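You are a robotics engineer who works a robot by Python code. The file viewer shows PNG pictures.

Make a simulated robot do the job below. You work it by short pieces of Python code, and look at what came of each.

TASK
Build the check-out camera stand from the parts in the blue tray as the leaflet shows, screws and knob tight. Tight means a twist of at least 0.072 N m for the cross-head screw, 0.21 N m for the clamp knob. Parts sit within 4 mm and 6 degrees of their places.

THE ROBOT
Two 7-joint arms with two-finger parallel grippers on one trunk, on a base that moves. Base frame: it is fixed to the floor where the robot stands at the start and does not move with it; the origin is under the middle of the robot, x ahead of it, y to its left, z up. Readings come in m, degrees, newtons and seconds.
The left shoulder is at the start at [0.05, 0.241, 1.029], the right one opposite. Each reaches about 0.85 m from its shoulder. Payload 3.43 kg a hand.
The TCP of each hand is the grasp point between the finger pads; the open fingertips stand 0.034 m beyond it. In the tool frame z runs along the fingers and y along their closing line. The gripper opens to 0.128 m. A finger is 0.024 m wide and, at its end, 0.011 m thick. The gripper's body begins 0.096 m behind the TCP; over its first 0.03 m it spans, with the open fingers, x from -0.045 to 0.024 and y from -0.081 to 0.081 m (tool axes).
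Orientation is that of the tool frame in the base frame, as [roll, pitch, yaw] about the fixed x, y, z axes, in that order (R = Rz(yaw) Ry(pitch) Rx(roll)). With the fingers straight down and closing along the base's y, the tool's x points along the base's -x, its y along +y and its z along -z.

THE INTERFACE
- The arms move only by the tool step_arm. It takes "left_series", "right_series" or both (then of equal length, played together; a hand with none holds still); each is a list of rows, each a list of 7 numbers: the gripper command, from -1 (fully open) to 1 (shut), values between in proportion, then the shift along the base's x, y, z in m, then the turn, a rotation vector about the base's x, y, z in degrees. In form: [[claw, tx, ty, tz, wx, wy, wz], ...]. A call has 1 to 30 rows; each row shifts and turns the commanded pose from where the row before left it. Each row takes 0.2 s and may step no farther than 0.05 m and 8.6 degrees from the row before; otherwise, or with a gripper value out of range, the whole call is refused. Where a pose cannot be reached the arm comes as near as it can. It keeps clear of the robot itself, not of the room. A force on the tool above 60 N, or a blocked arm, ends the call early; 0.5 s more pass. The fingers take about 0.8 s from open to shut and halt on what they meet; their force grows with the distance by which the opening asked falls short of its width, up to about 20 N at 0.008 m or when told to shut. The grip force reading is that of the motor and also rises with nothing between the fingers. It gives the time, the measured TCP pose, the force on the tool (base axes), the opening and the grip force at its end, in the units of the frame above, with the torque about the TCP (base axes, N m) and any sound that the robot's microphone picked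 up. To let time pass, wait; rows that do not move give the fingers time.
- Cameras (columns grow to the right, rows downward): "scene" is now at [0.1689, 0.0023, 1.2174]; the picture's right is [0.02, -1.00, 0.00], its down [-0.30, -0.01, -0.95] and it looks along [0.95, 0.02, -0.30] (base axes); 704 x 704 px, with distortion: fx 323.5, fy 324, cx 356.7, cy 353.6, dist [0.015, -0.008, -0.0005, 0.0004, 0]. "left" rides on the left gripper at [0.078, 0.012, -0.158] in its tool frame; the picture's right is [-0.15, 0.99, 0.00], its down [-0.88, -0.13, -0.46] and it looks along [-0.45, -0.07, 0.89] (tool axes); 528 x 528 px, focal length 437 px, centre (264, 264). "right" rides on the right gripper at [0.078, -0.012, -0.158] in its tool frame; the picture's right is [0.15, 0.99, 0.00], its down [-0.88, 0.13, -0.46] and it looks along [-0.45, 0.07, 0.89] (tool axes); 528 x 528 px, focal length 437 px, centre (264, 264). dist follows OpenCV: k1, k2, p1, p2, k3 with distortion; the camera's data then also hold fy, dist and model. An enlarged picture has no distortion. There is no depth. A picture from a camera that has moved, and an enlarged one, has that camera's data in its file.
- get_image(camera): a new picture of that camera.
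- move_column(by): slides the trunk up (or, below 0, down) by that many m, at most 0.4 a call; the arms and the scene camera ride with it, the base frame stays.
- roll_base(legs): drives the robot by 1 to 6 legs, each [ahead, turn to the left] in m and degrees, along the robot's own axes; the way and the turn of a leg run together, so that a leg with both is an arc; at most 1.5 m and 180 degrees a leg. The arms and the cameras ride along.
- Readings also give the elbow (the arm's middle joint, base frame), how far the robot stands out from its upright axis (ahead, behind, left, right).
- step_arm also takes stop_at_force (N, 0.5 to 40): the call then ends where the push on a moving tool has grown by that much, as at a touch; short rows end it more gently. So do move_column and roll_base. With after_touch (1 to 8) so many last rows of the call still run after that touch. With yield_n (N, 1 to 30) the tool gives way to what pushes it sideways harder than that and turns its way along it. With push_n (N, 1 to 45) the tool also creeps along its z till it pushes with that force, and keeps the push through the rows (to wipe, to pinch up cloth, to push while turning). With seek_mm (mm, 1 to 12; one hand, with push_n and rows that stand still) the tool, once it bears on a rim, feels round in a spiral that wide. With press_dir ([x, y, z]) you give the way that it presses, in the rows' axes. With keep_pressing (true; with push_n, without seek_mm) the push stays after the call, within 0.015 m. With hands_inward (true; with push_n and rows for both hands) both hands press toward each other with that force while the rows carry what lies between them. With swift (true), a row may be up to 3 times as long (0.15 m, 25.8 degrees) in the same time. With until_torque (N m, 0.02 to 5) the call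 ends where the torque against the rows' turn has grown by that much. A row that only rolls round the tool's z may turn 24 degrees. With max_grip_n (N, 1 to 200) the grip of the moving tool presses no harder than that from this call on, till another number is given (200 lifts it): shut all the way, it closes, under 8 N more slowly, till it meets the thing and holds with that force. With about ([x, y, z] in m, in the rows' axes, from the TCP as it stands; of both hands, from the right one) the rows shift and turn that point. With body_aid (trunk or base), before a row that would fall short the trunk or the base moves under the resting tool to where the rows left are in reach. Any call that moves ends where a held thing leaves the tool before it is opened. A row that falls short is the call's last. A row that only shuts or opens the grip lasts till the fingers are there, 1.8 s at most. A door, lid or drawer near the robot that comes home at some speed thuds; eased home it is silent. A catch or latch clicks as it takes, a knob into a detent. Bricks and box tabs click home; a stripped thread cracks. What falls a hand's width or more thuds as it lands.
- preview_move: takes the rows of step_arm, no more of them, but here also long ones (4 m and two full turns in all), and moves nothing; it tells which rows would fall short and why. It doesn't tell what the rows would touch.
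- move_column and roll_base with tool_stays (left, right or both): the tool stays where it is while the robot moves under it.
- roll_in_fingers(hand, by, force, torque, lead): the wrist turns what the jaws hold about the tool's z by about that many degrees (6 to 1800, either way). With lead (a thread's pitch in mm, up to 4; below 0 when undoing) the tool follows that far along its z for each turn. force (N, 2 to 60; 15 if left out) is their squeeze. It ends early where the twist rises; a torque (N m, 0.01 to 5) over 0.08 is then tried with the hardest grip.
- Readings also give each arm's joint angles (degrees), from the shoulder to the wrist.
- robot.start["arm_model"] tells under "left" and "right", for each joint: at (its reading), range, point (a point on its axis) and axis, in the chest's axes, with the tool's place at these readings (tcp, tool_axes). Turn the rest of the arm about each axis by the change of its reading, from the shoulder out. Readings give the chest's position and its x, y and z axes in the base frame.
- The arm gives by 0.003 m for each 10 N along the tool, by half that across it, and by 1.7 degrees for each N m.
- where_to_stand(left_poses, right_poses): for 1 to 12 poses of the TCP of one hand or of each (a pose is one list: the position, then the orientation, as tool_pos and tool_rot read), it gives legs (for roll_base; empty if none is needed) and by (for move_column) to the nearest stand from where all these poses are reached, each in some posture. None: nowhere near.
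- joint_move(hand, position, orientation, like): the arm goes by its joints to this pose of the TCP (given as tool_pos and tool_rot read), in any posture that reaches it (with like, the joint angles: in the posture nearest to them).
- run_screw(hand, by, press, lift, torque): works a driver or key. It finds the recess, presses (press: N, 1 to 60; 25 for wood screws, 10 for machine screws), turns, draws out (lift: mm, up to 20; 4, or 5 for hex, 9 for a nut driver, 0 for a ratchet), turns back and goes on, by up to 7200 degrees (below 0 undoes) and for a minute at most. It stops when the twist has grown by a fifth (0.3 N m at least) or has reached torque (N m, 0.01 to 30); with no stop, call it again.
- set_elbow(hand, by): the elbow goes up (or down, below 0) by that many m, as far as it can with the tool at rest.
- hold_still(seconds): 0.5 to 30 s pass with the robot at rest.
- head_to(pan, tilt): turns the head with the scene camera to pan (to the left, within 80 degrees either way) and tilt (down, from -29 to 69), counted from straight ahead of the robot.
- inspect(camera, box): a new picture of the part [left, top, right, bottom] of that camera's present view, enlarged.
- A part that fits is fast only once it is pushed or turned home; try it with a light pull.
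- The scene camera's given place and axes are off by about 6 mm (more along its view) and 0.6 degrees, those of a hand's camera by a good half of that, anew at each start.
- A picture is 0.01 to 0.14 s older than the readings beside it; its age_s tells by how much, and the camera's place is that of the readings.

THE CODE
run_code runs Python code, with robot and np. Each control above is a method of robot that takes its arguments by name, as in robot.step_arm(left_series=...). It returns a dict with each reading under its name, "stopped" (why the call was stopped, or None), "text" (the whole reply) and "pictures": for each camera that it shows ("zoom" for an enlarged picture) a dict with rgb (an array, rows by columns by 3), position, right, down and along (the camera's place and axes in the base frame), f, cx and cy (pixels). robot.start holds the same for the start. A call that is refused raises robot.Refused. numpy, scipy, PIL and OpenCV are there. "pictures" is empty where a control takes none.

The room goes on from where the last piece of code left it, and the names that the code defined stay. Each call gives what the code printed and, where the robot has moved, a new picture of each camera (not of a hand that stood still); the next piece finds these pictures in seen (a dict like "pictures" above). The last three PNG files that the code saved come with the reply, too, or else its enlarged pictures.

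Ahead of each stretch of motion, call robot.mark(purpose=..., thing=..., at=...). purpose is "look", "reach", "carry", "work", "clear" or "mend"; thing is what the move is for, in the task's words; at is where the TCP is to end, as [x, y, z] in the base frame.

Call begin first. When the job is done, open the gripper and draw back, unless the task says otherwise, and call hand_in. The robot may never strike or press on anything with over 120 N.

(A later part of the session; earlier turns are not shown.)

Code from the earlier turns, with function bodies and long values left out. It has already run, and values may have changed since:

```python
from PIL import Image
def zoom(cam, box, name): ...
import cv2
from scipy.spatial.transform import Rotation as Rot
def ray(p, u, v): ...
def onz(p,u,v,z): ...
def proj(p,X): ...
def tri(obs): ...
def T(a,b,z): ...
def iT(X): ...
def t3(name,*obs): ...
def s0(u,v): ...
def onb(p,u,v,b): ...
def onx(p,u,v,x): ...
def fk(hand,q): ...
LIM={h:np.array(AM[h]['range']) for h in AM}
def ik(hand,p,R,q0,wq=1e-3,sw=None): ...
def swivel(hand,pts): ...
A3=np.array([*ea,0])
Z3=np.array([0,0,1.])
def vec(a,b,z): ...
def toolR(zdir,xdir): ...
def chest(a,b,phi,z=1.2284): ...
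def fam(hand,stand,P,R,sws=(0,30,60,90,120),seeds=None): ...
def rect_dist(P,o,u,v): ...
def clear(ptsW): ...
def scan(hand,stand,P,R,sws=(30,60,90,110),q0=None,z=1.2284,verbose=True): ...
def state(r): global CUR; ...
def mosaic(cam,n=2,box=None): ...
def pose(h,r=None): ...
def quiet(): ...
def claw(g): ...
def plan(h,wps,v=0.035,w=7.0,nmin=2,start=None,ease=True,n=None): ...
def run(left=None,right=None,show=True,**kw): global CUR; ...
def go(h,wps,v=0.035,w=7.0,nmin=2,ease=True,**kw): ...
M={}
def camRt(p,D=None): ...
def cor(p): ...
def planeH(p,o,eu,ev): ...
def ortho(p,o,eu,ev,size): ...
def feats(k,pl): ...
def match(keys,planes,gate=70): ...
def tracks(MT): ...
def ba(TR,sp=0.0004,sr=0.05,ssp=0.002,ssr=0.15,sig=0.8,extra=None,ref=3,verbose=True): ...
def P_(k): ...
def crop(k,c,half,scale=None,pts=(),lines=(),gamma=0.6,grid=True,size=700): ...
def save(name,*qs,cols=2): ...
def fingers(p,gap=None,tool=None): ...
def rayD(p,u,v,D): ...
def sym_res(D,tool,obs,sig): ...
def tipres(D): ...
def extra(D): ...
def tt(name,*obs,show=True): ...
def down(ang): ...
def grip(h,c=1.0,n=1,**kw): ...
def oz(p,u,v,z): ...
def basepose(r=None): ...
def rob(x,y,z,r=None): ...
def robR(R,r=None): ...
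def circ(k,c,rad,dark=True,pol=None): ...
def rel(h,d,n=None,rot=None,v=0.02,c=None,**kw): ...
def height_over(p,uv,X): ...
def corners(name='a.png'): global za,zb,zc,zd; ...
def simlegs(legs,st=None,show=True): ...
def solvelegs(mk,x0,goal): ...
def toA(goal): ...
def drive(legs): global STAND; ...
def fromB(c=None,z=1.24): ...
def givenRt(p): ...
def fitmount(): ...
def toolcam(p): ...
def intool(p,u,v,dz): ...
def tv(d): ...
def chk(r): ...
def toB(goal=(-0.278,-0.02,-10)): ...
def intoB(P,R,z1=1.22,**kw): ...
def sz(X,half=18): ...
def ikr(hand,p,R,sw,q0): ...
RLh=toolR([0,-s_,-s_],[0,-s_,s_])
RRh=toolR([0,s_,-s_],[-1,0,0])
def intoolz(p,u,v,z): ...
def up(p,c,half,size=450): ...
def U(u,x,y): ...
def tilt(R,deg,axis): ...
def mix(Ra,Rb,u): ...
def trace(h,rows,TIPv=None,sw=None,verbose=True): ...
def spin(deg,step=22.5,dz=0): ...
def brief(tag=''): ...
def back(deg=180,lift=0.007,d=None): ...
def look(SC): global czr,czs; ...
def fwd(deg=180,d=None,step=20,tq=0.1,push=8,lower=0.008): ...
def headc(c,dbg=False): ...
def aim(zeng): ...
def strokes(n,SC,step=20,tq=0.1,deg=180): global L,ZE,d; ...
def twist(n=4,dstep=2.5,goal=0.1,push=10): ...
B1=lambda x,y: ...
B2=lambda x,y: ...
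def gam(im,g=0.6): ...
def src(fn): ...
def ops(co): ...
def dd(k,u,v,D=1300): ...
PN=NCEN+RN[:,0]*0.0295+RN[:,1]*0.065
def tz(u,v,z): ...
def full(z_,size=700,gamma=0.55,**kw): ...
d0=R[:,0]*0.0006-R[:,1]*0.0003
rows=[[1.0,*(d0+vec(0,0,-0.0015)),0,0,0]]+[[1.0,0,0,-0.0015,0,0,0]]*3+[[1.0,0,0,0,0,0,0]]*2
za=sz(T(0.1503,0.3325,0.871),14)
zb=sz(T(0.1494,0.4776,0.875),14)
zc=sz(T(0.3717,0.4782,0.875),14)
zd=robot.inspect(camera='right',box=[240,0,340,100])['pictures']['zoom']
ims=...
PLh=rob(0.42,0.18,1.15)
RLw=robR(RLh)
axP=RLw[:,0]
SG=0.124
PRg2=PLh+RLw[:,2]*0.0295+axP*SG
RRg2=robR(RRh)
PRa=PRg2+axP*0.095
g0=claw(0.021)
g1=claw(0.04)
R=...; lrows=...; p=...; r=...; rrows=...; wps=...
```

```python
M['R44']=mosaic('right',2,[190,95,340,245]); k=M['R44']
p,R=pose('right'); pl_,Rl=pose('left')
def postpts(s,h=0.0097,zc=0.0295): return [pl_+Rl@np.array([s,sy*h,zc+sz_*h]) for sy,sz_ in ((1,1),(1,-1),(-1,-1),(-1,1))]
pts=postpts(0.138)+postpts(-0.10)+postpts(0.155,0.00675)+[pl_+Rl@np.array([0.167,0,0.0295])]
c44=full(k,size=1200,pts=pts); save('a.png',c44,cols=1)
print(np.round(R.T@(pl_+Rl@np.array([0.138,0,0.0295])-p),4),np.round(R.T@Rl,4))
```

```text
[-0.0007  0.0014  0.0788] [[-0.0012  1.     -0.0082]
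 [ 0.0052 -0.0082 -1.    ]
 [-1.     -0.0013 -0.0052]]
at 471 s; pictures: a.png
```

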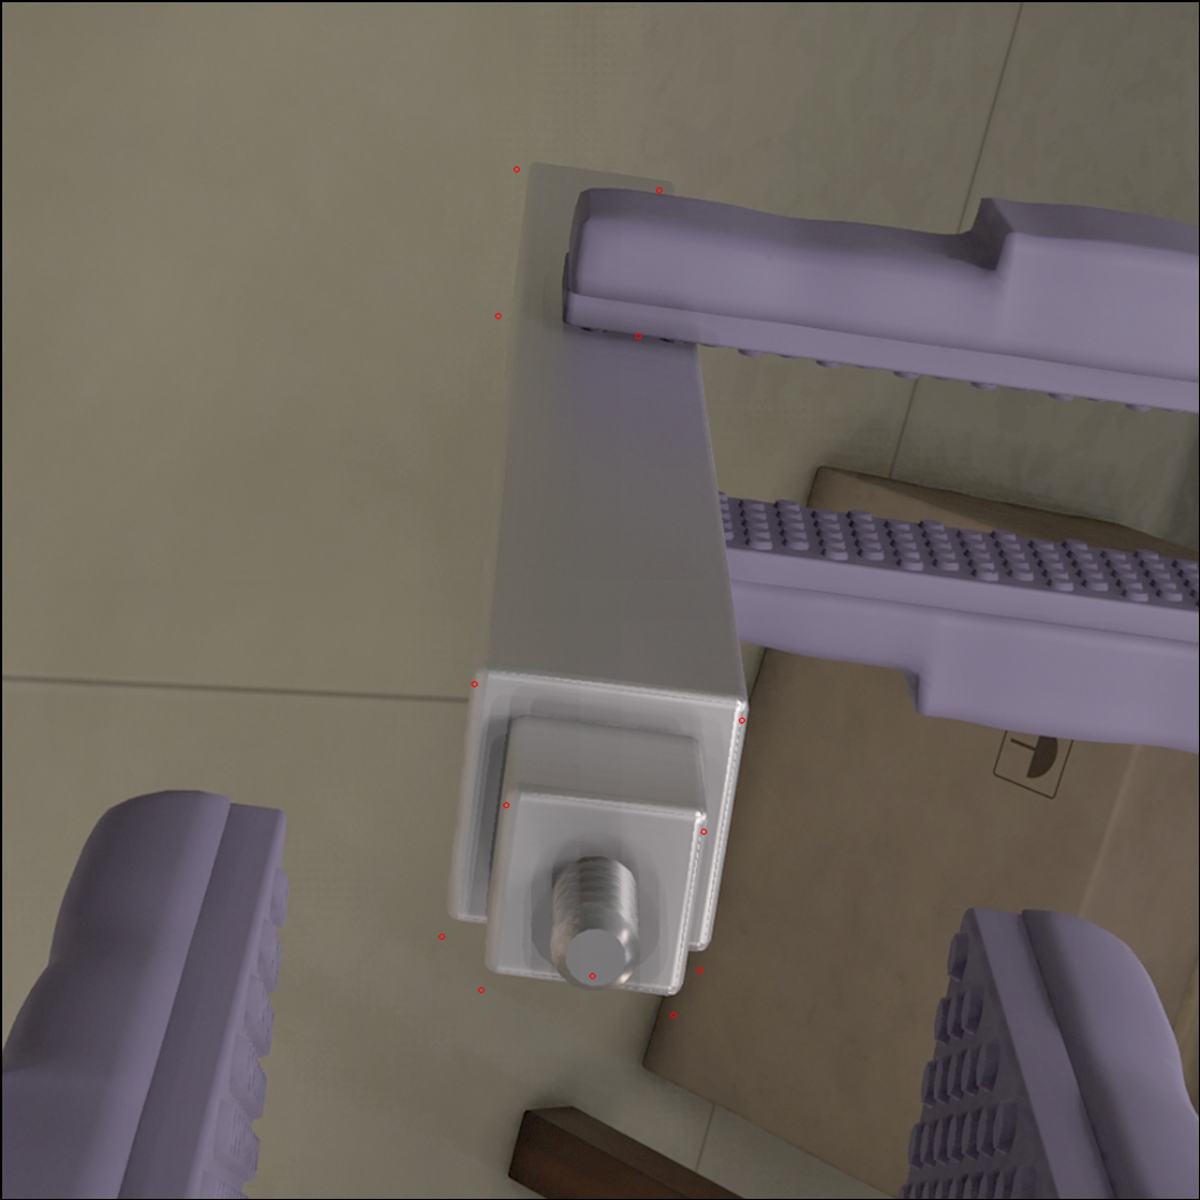

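```python
sh=[intoolz(c44,u,v,0.079) for u,v in ((476,667),(749,702),(710,953),(446,917))]
bt=[intoolz(c44,u,v,0.317) for u,v in ((529,161),(673,182))]
print(np.round(sh,4),np.round(np.mean(sh,0),4)); print(np.round(bt,4))
```

```text
[[ 0.0083 -0.0099  0.079 ]
 [ 0.0087  0.0098  0.079 ]
 [-0.0107  0.0103  0.079 ]
 [-0.0108 -0.0096  0.079 ]] [-0.0011  0.0001  0.079 ]
[[ 0.0086 -0.0092  0.317 ]
 [ 0.0088  0.0104  0.317 ]]
at 471 s; pictures: none, as the robot has not moved
```

```python
p,R=pose('right')
tgt=p+R[:,2]*0.093+R[:,0]*(-0.001)+R[:,1]*0.0003
r=run(right=plan('right',[(tgt,R,claw(0.032))],v=0.025),show=False)
print(r['right_wrist_force'],r['left_wrist_force'])
r=grip('right',1.0)
print(r['right_wrist_force'],r['left_wrist_force'],r['right_wrist_torque'])
```

```text
[0.4, 0.1, 0.0] [0.1, 0.5, -1.2]
t 473.1 stop None | base [-0.283 -0.027] phi -10.0 out [0.484, 0.28, 0.586, 0.43] cz 1.2323
 left: tcp [ 0.1011 -0.2733  1.1506] rot [-179.7  -45.2  -33.3] gap 0.0195 gf 19.4 F [ 0.3  0.4 -2.2] q [ 115.   68. -105.  108.  -42.   67.  -57.] elb [-0.2  -0.57  1.28]
 right: tcp [ 0.1211 -0.1659  1.218 ] rot [ 134.8    0.  -123.2] gap 0.0199 gf 19.9 F [-0.4 -0.1  0.4] q [ 109.   28.  -86.   99.  -56.   57. -110.] elb [0.09 0.28 1.32]
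 >> left_mean force: [0.01, -0.25, -1.43]
 >> right_mean force: [-0.16, 0.12, 0.28]
 >> right joints allow a turn about the tool's z of: [340.0, -70.0]
 >> stops so far: 1
[-0.3, -0.2, 0.4] [0.5, -0.1, -2.2] [0.1, 0.08, 0.04]
at 473 s; pictures: scene, right
```

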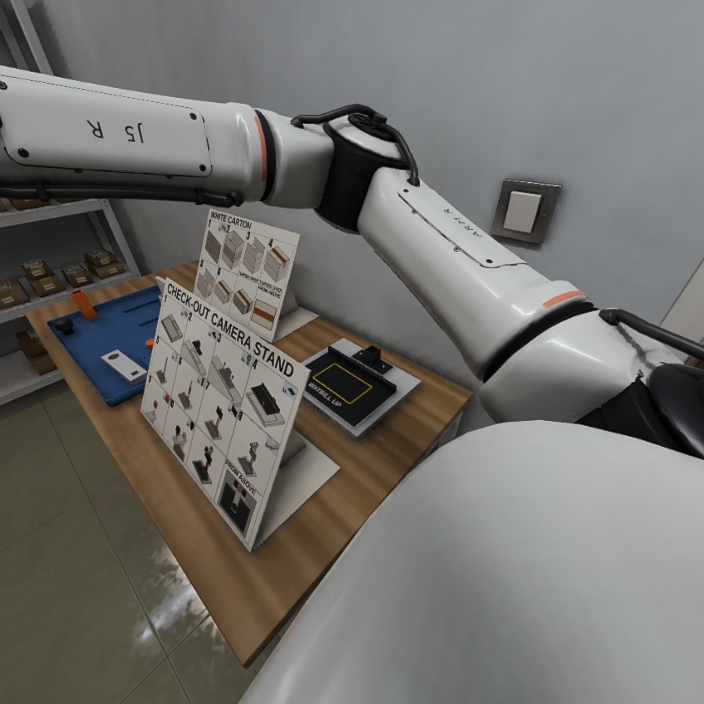

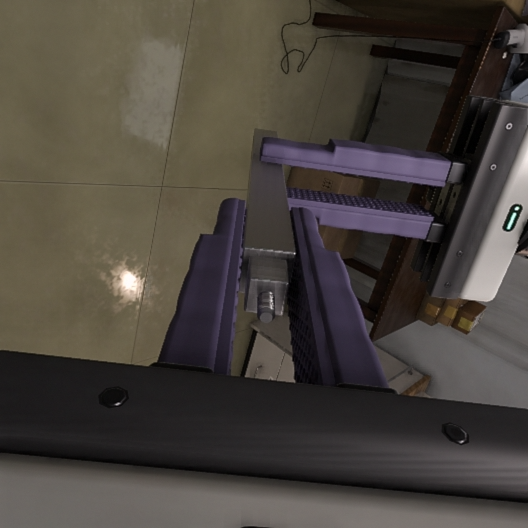

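```python
print('LIM',LIM)
print([ (j['at'],j['range'],np.round(j['point'],3)) for j in robot.start['arm_model']['right']['joints']] if 'joints' in robot.start['arm_model']['right'] else robot.start['arm_model']['right'].keys())
TIPP=np.array([0,0,0.2245])
SOCK=T(0.2605,0.517,0.9074)
RV=down(0.6)
p,R=pose('right')
Phov=SOCK+vec(0,0,0.2245+0.02)
wps=[(T(0.075,-0.02,1.25),mix(R,down(-85),0.65),1.0),(T(0.045,0.12,1.24),down(-70),1.0),(T(0.055,0.29,1.22),down(-45),1.0),(T(0.17,0.44,1.19),down(-15),1.0),(Phov+vec(-0.01,-0.01,0.02),RV,1.0),(Phov,RV,1.0)]
rrows=plan('right',wps,v=0.04,w=8)
print(len(rrows)); trace('right',rrows,TIPP)
print(robot.preview_move(right_series=rrows)['text'][:500])
```

```text
LIM {'left': array([[ -66.,  170.],
       [ -23.,  147.],
       [-147.,  147.],
       [   2.,  144.],
       [-164.,  164.],
       [-115.,  115.],
       [-172.,  172.]]), 'right': array([[ -66.,  170.],
       [ -23.,  147.],
       [-147.,  147.],
       [   2.,  144.],
       [-164.,  164.],
       [-115.,  115.],
       [-172.,  172.]])}
dict_keys(['at', 'range', 'point', 'axis', 'slides', 'tcp', 'tool_axes'])
22
2 [ 0.09 -0.08  1.24] [118.  34. -82. 104. -56.  79. -97.] err 0 0 elb [0.07 0.32 1.36] clr [0.168 0.541 0.232] tip [ 0.08 -0.18  1.04]
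5 [0.06 0.04 1.25] [125.  41. -81. 111. -52.  98. -84.] err 0 0 elb [0.04 0.36 1.37] clr [0.189 0.558 0.192] tip [ 0.06 -0.    1.02]
8 [0.05 0.15 1.24] [138.  56. -94. 119. -48. 107. -77.] err 0 0 elb [-0.02  0.42  1.37] clr [0.213 0.593 0.124] tip [0.05 0.15 1.01]
11 [0.05 0.26 1.22] [ 170.   71. -131.  120.  -53.  111.  -82.] err 1 1 elb [-0.11  0.48  1.34] clr [0.229 0.628 0.065] tip [0.05 0.26 1.  ]
14 [0.11 0.36 1.21] [ 170.   75. -142.  104.  -67.  115.  -86.] err 9 3 elb [-0.11  0.49  1.32] clr [0.227 0.538 0.058] tip [0.11 0.36 0.98]
17 [0.18 0.45 1.19] [ 164.   73. -147.   82.  -75.  109.  -92.] err 0 1 elb [-0.1   0.48  1.33] clr [0.226 0.458 0.063] tip [0.18 0.45 0.96]
20 [0.26 0.51 1.16] [ 133.   64. -127.   51.  -78.  103.  -97.] err 0 0 elb [-0.03  0.45  1.32] clr [0.207 0.378 0.051] tip [0.26 0.51 0.94]
21 [0.26 0.52 1.15] [ 130.   64. -124.   49.  -79.  102.  -99.] err 0 0 elb [-0.02  0.45  1.32] clr [0.204 0.368 0.046] tip [0.26 0.52 0.93]
right hand would fall short: row 13, 14, 15 (row 13: joint 1, 6 at its end (1 is at the shoulder); short by 0.011 m and 2.0 degrees; another posture of the arm reaches the last pose; with body_aid the robot looks for a place from which the rows are in reach)
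at 473 s; pictures: scene
```

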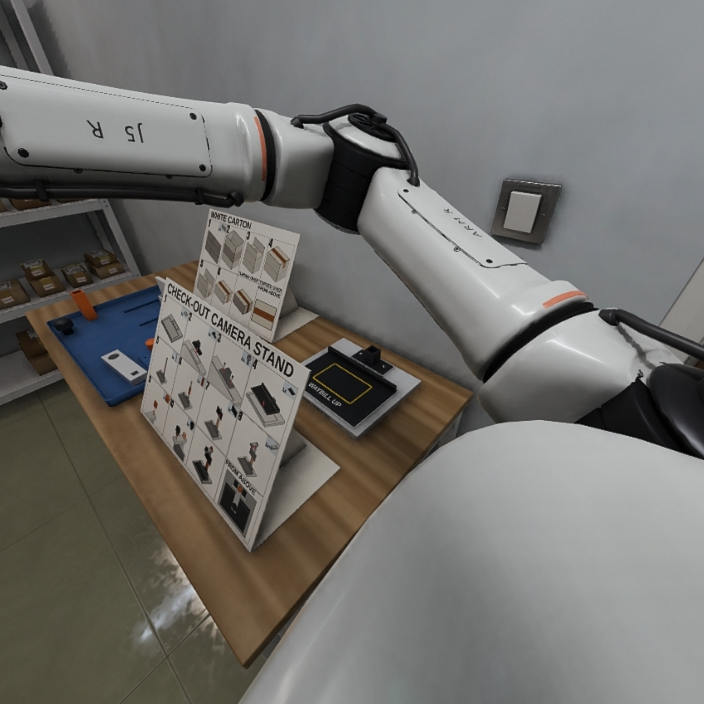

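```python
def lean(Rm,dirv,deg):
    "swing the tool's z (tip) toward the horizontal direction dirv"
    ax=np.cross(-Z3,dirv); ax/=np.linalg.norm(ax)
    return Rot.from_rotvec(ax*np.radians(deg)).as_matrix()@Rm
def poses(h,rows):
    P_c,Rm=pose(h); Rr=Rot.from_matrix(Rm); out=[]
    for row in rows:
        P_c=P_c+np.array(row[1:4]); Rr=Rot.from_rotvec(np.radians(row[4:]))*Rr; out.append((P_c,Rr.as_matrix()))
    return out
def leafdist(X):
    a,b,z=iT(X); da=max(0,0.11-a,a-0.525)
    # triangle in (b,z): (0.04,0.85),(0.22,1.12),(0.27,0.85)
    tri_=[(0.04,0.85),(0.22,1.12),(0.27,0.85)]
    d=-cv2.pointPolygonTest(np.array(tri_,np.float32)*1000,(float(b*1000),float(z*1000)),True)/1000
    return np.hypot(da,max(d,0))
def minleaf(h,rows,pts):
    return min(leafdist(P_+R_@np.array(q)) for P_,R_ in poses(h,rows) for q in pts)
PPTS=[(0,0,z_) for z_ in np.linspace(0,0.2245,8)]
for tl_,zz,aa in ((40,1.335,0.26),(30,1.355,0.24),(50,1.31,0.29)):
    wps=[(T(0.17,0.0,1.29),mix(R,lean(down(-65),A3,tl_),0.6),1.0),(T(aa,0.2,zz),lean(down(-50),A3,tl_),1.0),(T(aa+0.005,0.33,zz-0.02),lean(down(-35),A3,tl_*0.8),1.0),(T(0.262,0.46,1.23),lean(down(-10),A3,tl_*0.2),1.0),(Phov+vec(0,-0.006,0.02),RV,1.0),(Phov,RV,1.0)]
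    rrows=plan('right',wps,v=0.04,w=8)
    print(tl_,len(rrows),'leaf',round(minleaf('right',rrows,PPTS),3)); trace('right',rrows,TIPP)
    print(robot.preview_move(right_series=rrows)['text'][:300])
```

```text
40 23 leaf 0.037
2 [ 0.15 -0.08  1.25] [118.  37. -84. 106. -67.  69. -95.] err 0 0 elb [0.06 0.33 1.36] clr [0.172 0.54  0.214] tip [ 0.18 -0.21  1.07]
5 [0.18 0.01 1.29] [128.  44. -84. 109. -75.  85. -87.] err 0 0 elb [0.03 0.37 1.38] clr [0.196 0.568 0.179] tip [ 0.27 -0.06  1.11]
8 [0.22 0.12 1.32] [140.  52. -97. 107. -79.  88. -87.] err 0 0 elb [-0.02  0.41  1.39] clr [0.214 0.598 0.138] tip [0.35 0.08 1.14]
11 [0.26 0.22 1.33] [ 152.   57. -115.  102.  -83.   88.  -88.] err 0 0 elb [-0.06  0.43  1.39] clr [0.224 0.621 0.114] tip [0.4  0.22 1.16]
14 [0.26 0.33 1.31] [ 170.   61. -141.   91.  -73.   85.  -96.] err 0 0 elb [-0.1   0.46  1.39] clr [0.231 0.581 0.092] tip [0.38 0.33 1.12]
17 [0.26 0.42 1.26] [ 159.   62. -141.   74.  -72.   95.  -96.] err 0 0 elb [-0.08  0.46  1.37] clr [0.226 0.496 0.092] tip [0.32 0.42 1.04]
20 [0.26 0.5  1.18] [ 136.   63. -128.   52.  -77.  104.  -98.] err 0 0 elb [-0.03  0.45  1.34] clr [0.209 0.398 0.064] tip [0.27 0.5  0.96]
22 [0.26 0.52 1.15] [ 130.   64. -124.   49.  -79.  102.  -99.] err 0 0 elb [-0.02  0.45  1.32] clr [0.204 0.368 0.046] tip [0.26 0.52 0.93]
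every row is in reach
30 23 leaf 0.035
2 [ 0.15 -0.08  1.25] [119.  36. -84. 104. -64.  71. -97.] err 0 0 elb [0.06 0.33 1.36] clr [0.172 0.541 0.218] tip [ 0.17 -0.21  1.07]
5 [0.18 0.02 1.3 ] [129.  42. -86. 103. -69.  88. -90.] err 0 0 elb [0.03 0.36 1.39] clr [0.196 0.571 0.187] tip [ 0.25 -0.06  1.1 ]
8 [0.21 0.12 1.33] [141.  48. -97.  99. -71.  94. -90.] err 0 0 elb [-0.01  0.39  1.4 ] clr [0.215 0.604 0.153] tip [0.31 0.08 1.13]
11 [0.24 0.22 1.35] [ 152.   52. -112.   91.  -74.   97.  -93.] err 0 0 elb [-0.05  0.42  1.41] clr [0.225 0.631 0.133] tip [0.35 0.22 1.16]
14 [0.25 0.33 1.33] [ 166.   56. -136.   83.  -68.   95. -100.] err 0 0 elb [-0.09  0.44  1.41] clr [0.23  0.599 0.107] tip [0.34 0.33 1.13]
17 [0.26 0.42 1.26] [ 155.   60. -138.   70.  -71.  100.  -98.] err 0 0 elb [-0.07  0.45  1.38] clr [0.224 0.496 0.099] tip [0.3  0.42 1.04]
20 [0.26 0.5  1.18] [ 136.   62. -128.   51.  -77.  104.  -98.] err 0 0 elb [-0.03  0.45  1.34] clr [0.208 0.396 0.063] tip [0.27 0.5  0.96]
22 [0.26 0.52 1.15] [ 130.   64. -124.   49.  -79.  102.  -99.] err 0 0 elb [-0.02  0.45  1.32] clr [0.204 0.368 0.046] tip [0.26 0.52 0.93]
every row is in reach
50 24 leaf 0.037
2 [ 0.14 -0.09  1.25] [118.  38. -84. 109. -69.  67. -94.] err 0 0 elb [0.06 0.34 1.35] clr [0.17  0.537 0.212] tip [ 0.18 -0.22  1.07]
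5 [0.17 0.   1.29] [126.  44. -82. 115. -81.  83. -83.] err 0 0 elb [0.03 0.37 1.37] clr [0.193 0.561 0.178] tip [ 0.28 -0.08  1.11]
8 [0.23 0.1  1.3 ] [136.  55. -95. 115. -88.  82. -83.] err 0 0 elb [-0.01  0.42  1.37] clr [0.21  0.586 0.13 ] tip [0.38 0.06 1.14]
11 [0.29 0.2  1.31] [ 144.   60. -110.  111.  -99.   80.  -81.] err 0 0 elb [-0.04  0.44  1.37] clr [0.218 0.599 0.107] tip [0.46 0.2  1.17]
14 [0.29 0.31 1.29] [ 168.   65. -141.  100.  -84.   74.  -91.] err 0 0 elb [-0.1   0.47  1.37] clr [0.229 0.562 0.081] tip [0.44 0.31 1.12]
17 [0.28 0.4  1.26] [ 165.   64. -145.   84.  -75.   86.  -94.] err 0 0 elb [-0.09  0.46  1.37] clr [0.228 0.509 0.083] tip [0.37 0.4  1.06]
20 [0.26 0.47 1.21] [ 147.   63. -136.   61.  -74.  100.  -97.] err 0 0 elb [-0.05  0.45  1.35] clr [0.218 0.436 0.09 ] tip [0.29 0.47 0.99]
23 [0.26 0.52 1.15] [ 130.   64. -124.   49.  -79.  102.  -99.] err 0 0 elb [-0.02  0.45  1.32] clr [0.204 0.368 0.046] tip [0.26 0.52 0.93]
every row is in reach
at 473 s; pictures: scene
```

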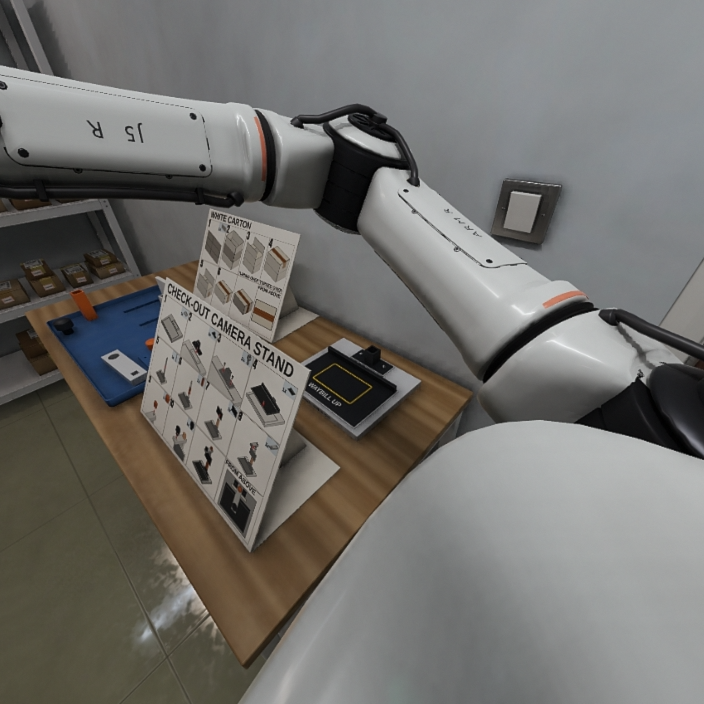

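```python
tl_,zz,aa=33,1.36,0.245
wps=[(T(0.17,0.0,1.295),mix(R,lean(down(-65),A3,tl_),0.6),1.0),(T(aa,0.2,zz),lean(down(-50),A3,tl_),1.0),(T(aa+0.008,0.33,zz-0.025),lean(down(-35),A3,tl_*0.8),1.0),(T(0.262,0.46,1.23),lean(down(-10),A3,tl_*0.2),1.0),(Phov+vec(0,-0.006,0.02),RV,1.0),(Phov,RV,1.0)]
rrows=plan('right',wps,v=0.036,w=7.5)
print(len(rrows),minleaf('right',rrows,PPTS))
pv=robot.preview_move(right_series=rrows)['text']; print(pv[:200])
assert 'every row is in reach' in pv
pl_,Rl=pose('left'); gl=claw(0.045)
PLpark=pl_-Rl[:,2]*0.10
robot.mark(purpose='clear',thing='post',at=list(PLpark))
r=grip('left',gl); 
assert r['left_finger_gap']>0.035 and r['right_finger_gap']>0.018
lrows=plan('left',[(PLpark,Rl,gl)],n=5)
rr=[[1.0,0,0,0,0,0,0]]*3+rrows
ll=lrows+[[gl,0,0,0,0,0,0]]*(len(rr)-len(lrows))
robot.mark(purpose='carry',thing='post',at=list(Phov))
r=run(left=ll,right=rr)
```

```text
25 0.04627362026785047
every row is in reach
t 473.9 stop None | base [-0.283 -0.027] phi -10.0 out [0.484, 0.28, 0.586, 0.429] cz 1.2323
 left: tcp [ 0.1012 -0.2734  1.1507] rot [-179.7  -45.2  -33.3] gap 0.0454 gf 0.0 F [ 0.6  0.7 -0.2] q [ 115.   68. -105.  108.  -42.   67.  -57.] elb [-0.2  -0.57  1.28]
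 right: tcp [ 0.1201 -0.1671  1.2146] rot [ 135.2   -0.2 -123.3] gap 0.0195 gf 19.5 F [ 0.1  0.2 -0.3] q [ 109.   28.  -86.   99.  -57.   57. -110.] elb [0.09 0.29 1.33]
 >> left_mean force: [0.1, -0.45, -0.48]
 >> right_mean force: [-0.12, 0.07, 0.15]
 >> left joints allow a turn about the tool's z of: [120.0, -240.0]
 >> stops so far: 1
t 480.0 stop None | base [-0.283 -0.027] phi -10.0 out [0.51, 0.28, 0.589, 0.672] cz 1.2323
 left: tcp [ 0.0897 -0.3433  1.22  ] rot [-179.7  -45.2  -33.3] gap 0.0454 gf 0.0 F [0.  0.9 0.8] q [ 123.   71. -103.   96.  -38.   85.  -60.] elb [-0.22 -0.57  1.29]
 right: tcp [0.2594 0.5155 1.1512] rot [-179.7   -0.1  136.3] gap 0.0195 gf 20.5 F [ 0.7  0.3 -1.5] q [ 126.   65. -116.   50.  -83.  105.  -98.] elb [-0.02  0.46  1.31]
 >> left joints allow a turn about the tool's z of: [120.0, -240.0]
 >> right joints allow a turn about the tool's z of: [270.0, -70.0]
 >> stops so far: 1
at 480 s; pictures: scene, right, left
```

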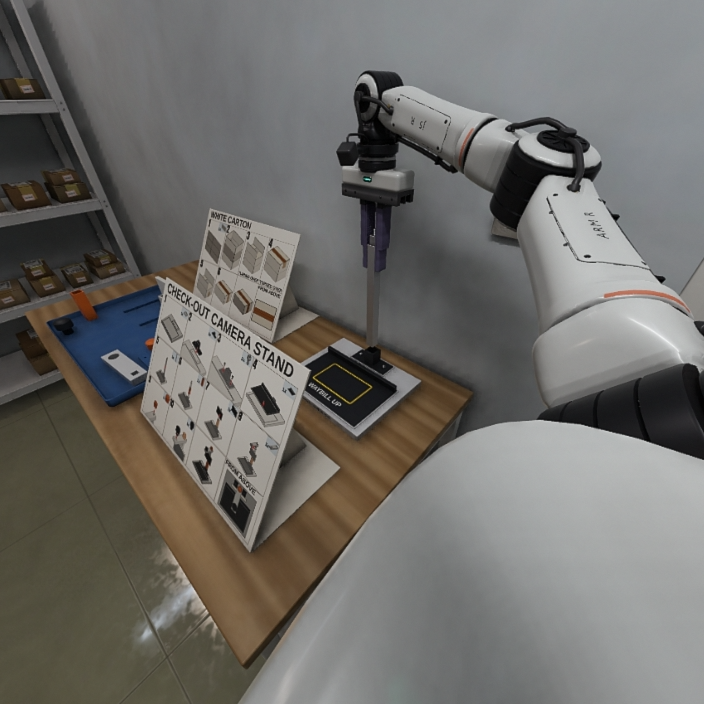

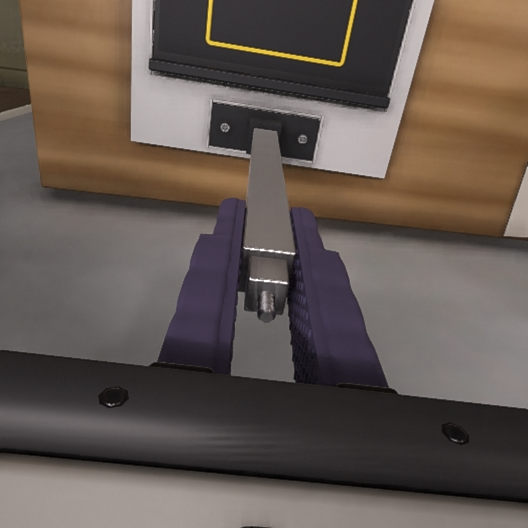

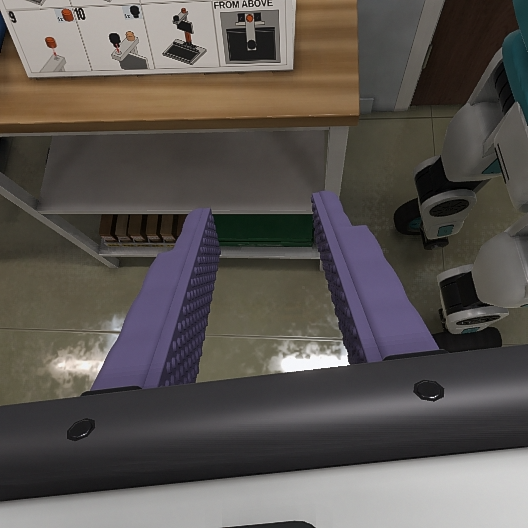

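```python
M['R45']=mosaic('right',1,[221,90,309,178]); M['S45']=sz(T(0.2605,0.517,0.915),14)
cr45=full(M['R45'],size=1000,gamma=0.45); cs45=full(M['S45'],size=1000,gamma=0.5)
save('a.png',cr45,cols=1); save('b.png',cs45,cols=1)
```

```text
at 480 s; pictures: a.png, b.png
```

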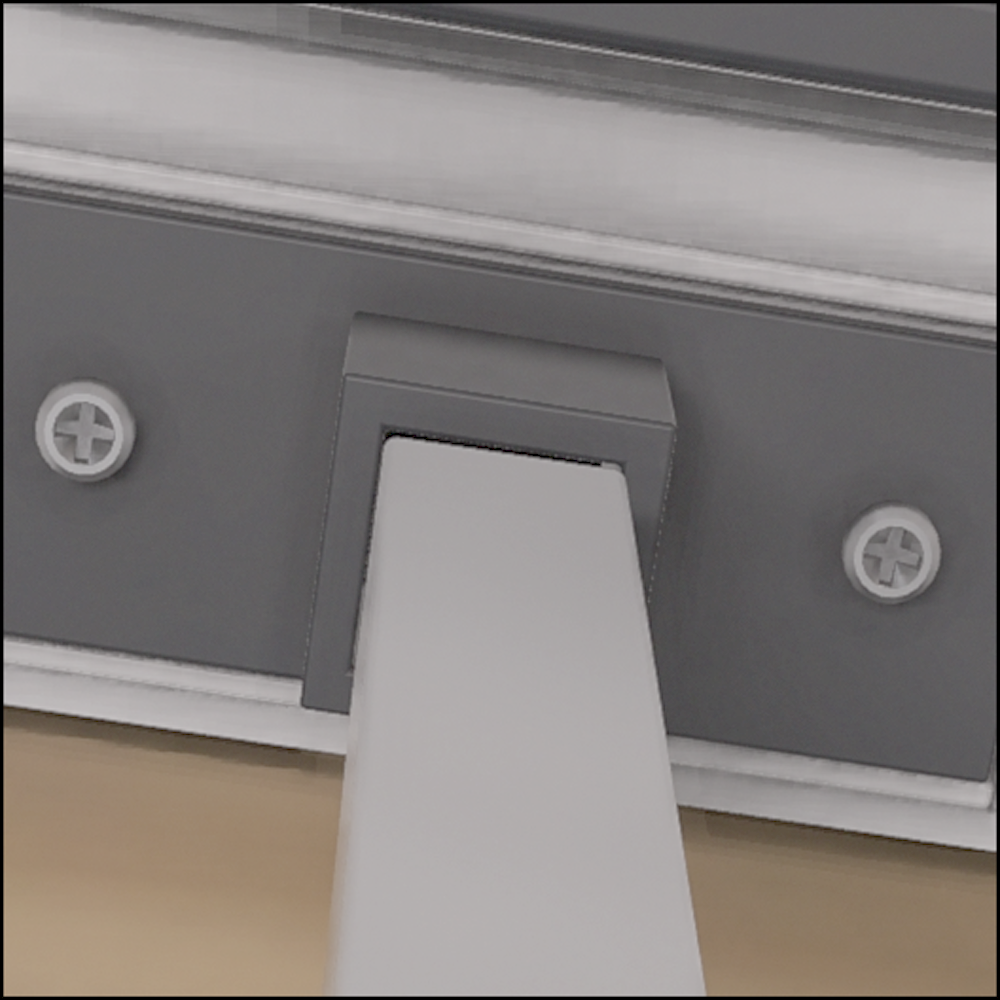

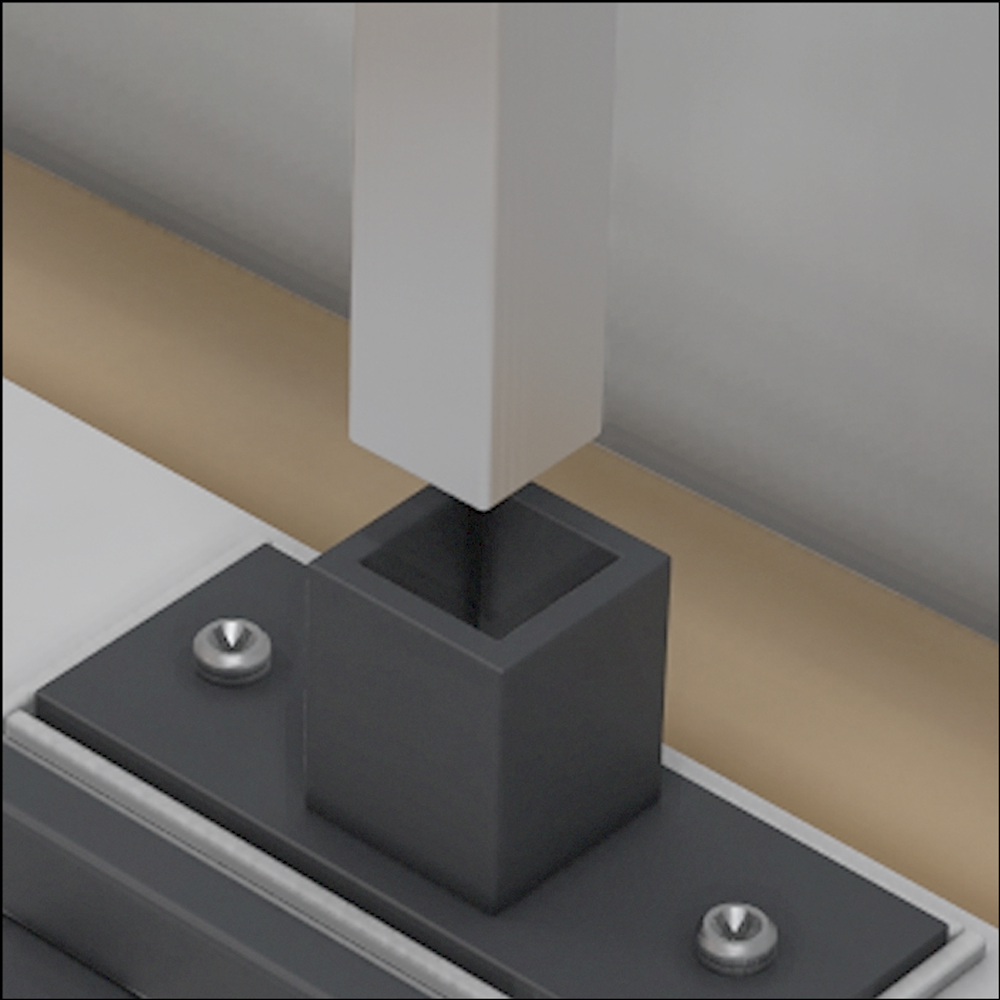

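```python
s1=tt('sock -a-b',(cr45,384,426),(cs45,496,641)); s2=tt('sock +a-b',(cr45,630,463),(cs45,359,561))
o1=tt('outer -a-b',(cr45,344,374),(cs45,502,672)); o2=tt('outer +a-b',(cr45,677,426),(cs45,305,563))
p1=tt('post -a-b',(cr45,383,433),(cs45,484,514)); p2=tt('post +a-b',(cr45,627,470),(cs45,348,438))
print('post - socket', np.round(tv(p1-s1),4),np.round(tv(p2-s2),4))
p,R=pose('right')
print('tool: post',np.round(R.T@(p1-p),4),np.round(R.T@(p2-p),4))
print('post dir',np.degrees(np.arctan2(*tv(p2-p1)[1::-1])),'sock',np.degrees(np.arctan2(*tv(s2-s1)[1::-1])),np.degrees(np.arctan2(*tv(o2-o1)[1::-1])))
print(np.round([tv(R[:,i]) for i in range(3)],4))
```

```text
sock -a-b      [0.2499 0.5074 0.9073] [1.7 1.7]
sock +a-b      [0.2708 0.5078 0.9072] [1.25 1.25]
outer -a-b     [0.246  0.5037 0.9072] [1.63 1.63]
outer +a-b     [0.2747 0.5039 0.9072] [1.74 1.74]
post -a-b      [0.2499 0.5047 0.926 ] [1.69 1.69]
post +a-b      [0.2699 0.5049 0.926 ] [1.51 1.51]
post - socket [-0.     -0.0027  0.0187] [-0.001  -0.0029  0.0189]
tool: post [ 0.0103 -0.0084  0.2252] [0.0103 0.0116 0.2251]
post dir 0.7395142126357407 sock 1.228169762579484 0.42612791513859927
[[ 0.0122 -0.9999  0.0017]
 [ 0.9999  0.0122 -0.0052]
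 [-0.0052 -0.0018 -1.    ]]
at 480 s; pictures: none, as the robot has not moved
```

```python
robot.mark(purpose='carry',thing='post',at=list(SOCK+vec(0,0,0.2251-0.039)))
r=rel('right',vec(0.0005,0.0033,-0.0148),n=3)
def look_post():
    global cr45,cs45
    M['R45']=mosaic('right',1,[221,90,309,178]); M['S45']=sz(T(0.2605,0.517,0.915),14)
    cr45=full(M['R45'],size=1000,gamma=0.45); cs45=full(M['S45'],size=1000,gamma=0.5)
    save('a.png',cr45,cs45,cols=2)
look_post()
```

```text
t 480.8 stop None | base [-0.283 -0.027] phi -10.0 out [0.511, 0.28, 0.589, 0.676] cz 1.2323
 left: tcp [ 0.0897 -0.3431  1.22  ] rot [-179.6  -45.1  -33.3] gap 0.0454 gf 0.1 F [ 0.3 -0.1  0.1] q [ 123.   71. -103.   96.  -38.   85.  -60.] elb [-0.22 -0.57  1.29]
 right: tcp [0.2611 0.5202 1.1376] rot [-179.7   -0.1  136.3] gap 0.0195 gf 19.6 F [-1.  -0.5 -1.3] q [ 124.   66. -116.   50.  -83.  103.  -98.] elb [-0.02  0.46  1.31]
 >> right joints allow a turn about the tool's z of: [270.0, -70.0]
 >> stops so far: 1
at 481 s; pictures: scene, right, a.png
```

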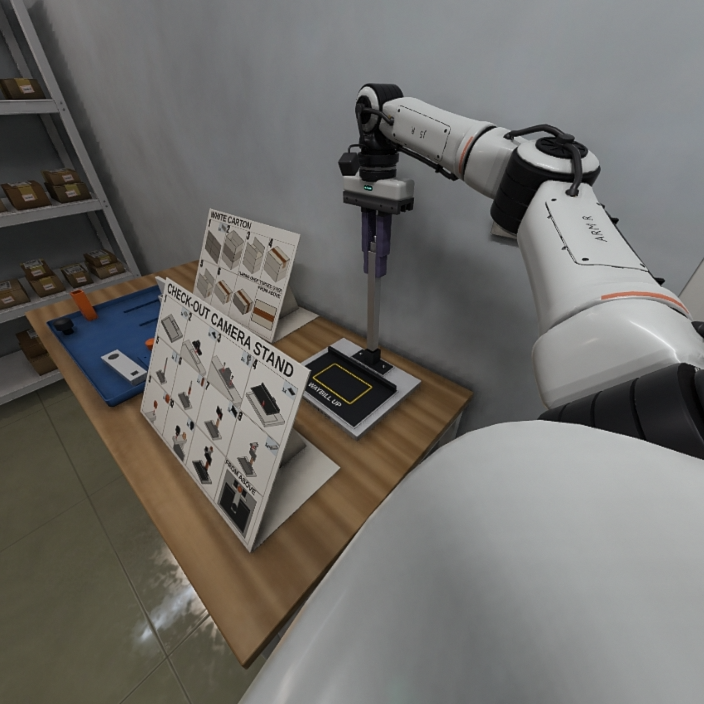

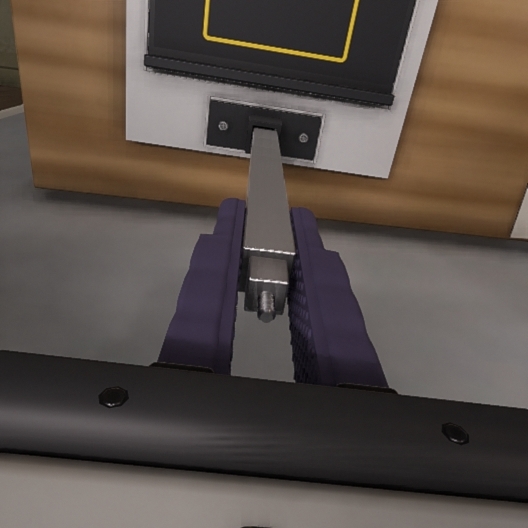

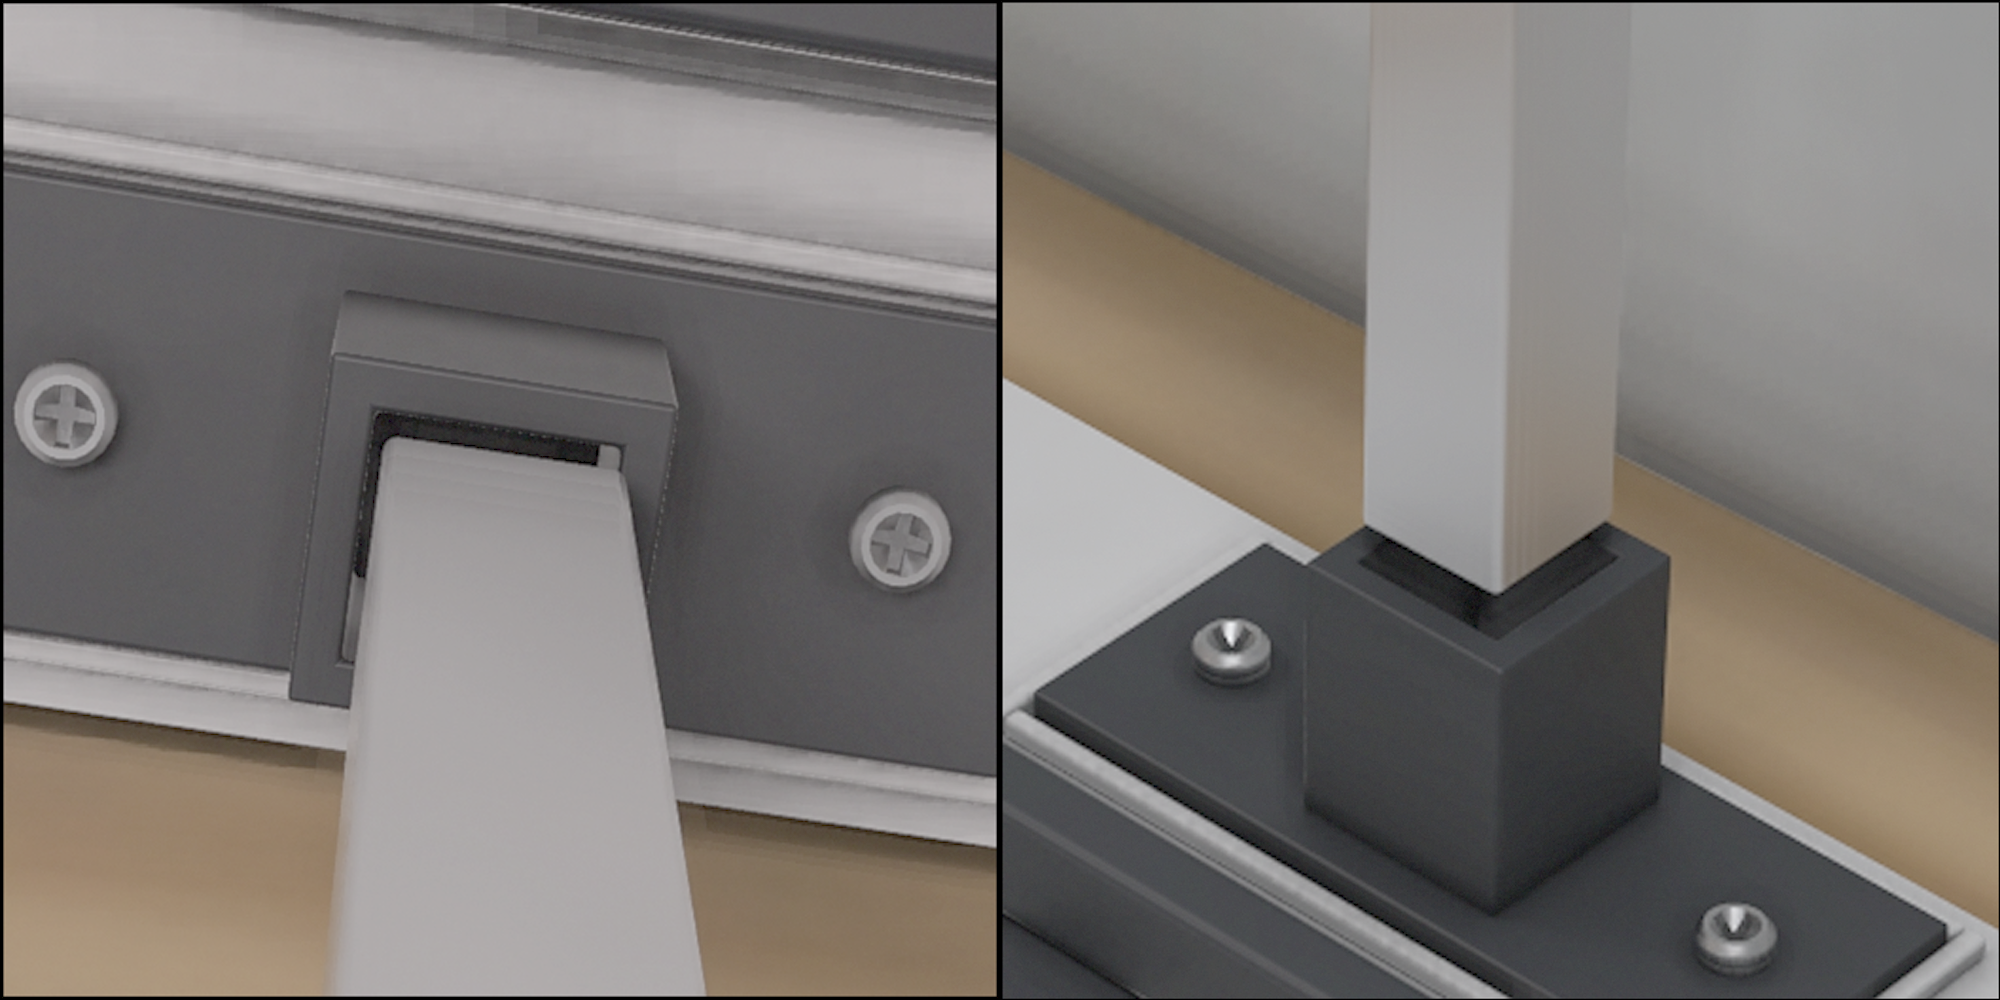

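```python
s1=tt('sock -a-b',(cr45,372,407),(cs45,496,641)); s2=tt('sock +a-b',(cr45,627,446),(cs45,359,561))
p1=tt('post -a-b',(cr45,383,433),(cs45,497,598)); p2=tt('post +a-b',(cr45,627,470),(cs45,362,523))
print('post - socket', np.round(tv(p1-s1),4),np.round(tv(p2-s2),4))
```

```text
sock -a-b      [0.2491 0.5053 0.9088] [0.98 0.98]
sock +a-b      [0.2699 0.5058 0.9087] [0.62 0.62]
post -a-b      [0.2502 0.5064 0.9134] [0.91 0.91]
post +a-b      [0.27   0.5067 0.9134] [0.83 0.83]
post - socket [0.0011 0.0012 0.0047] [0.0002 0.0009 0.0046]
at 481 s; pictures: none, as the robot has not moved
```

```python
robot.mark(purpose='work',thing='post',at=list(SOCK+vec(0,0,0.2251-0.039)))
rows=[[1.0,*vec(-0.0006,-0.0006,-0.0015),0,0,0]]+[[1.0,0,0,-0.002,0,0,0]]*4+[[1.0,0,0,-0.004,0,0,0]]*7+[[1.0,0,0,-0.002,0,0,0]]*5
r=run(right=rows,stop_at_force=5)
print(r['right_wrist_force'],r['right_wrist_torque'])
look_post()
```

```text
t 484.3 stop stopped in row 15 (right hand): the force on the tool changed by as much as was asked; the commanded pose now lies on the row's line, as far along as the tool got | base [-0.283 -0.027] phi -10.0 out [0.51, 0.28, 0.589, 0.674] cz 1.232
 left: tcp [ 0.0892 -0.3449  1.2199] rot [-179.6  -45.1  -33.3] gap 0.0454 gf 0.1 F [ 0.  -0.3  0. ] q [ 123.   71. -103.   96.  -38.   85.  -60.] elb [-0.22 -0.57  1.29]
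 right: tcp [0.2599 0.518  1.0995] rot [-179.9    0.2  136.5] gap 0.0195 gf 20.4 F [-5.4 -0.8 -2.2] q [ 121.   69. -116.   55.  -83.   98.  -96.] elb [-0.03  0.46  1.29]
 >> right joints allow a turn about the tool's z of: [270.0, -70.0]
 >> heard: snap
 >> stops so far: 1
 >> stopped in row 15 (right hand): the force on the tool changed by as much as was asked; the commanded pose now lies on the row's line, as far along as the tool got
[-4.3, -3.4, -2.2] [0.25, -0.14, 0.04]
at 484 s; pictures: scene, right, a.png
```

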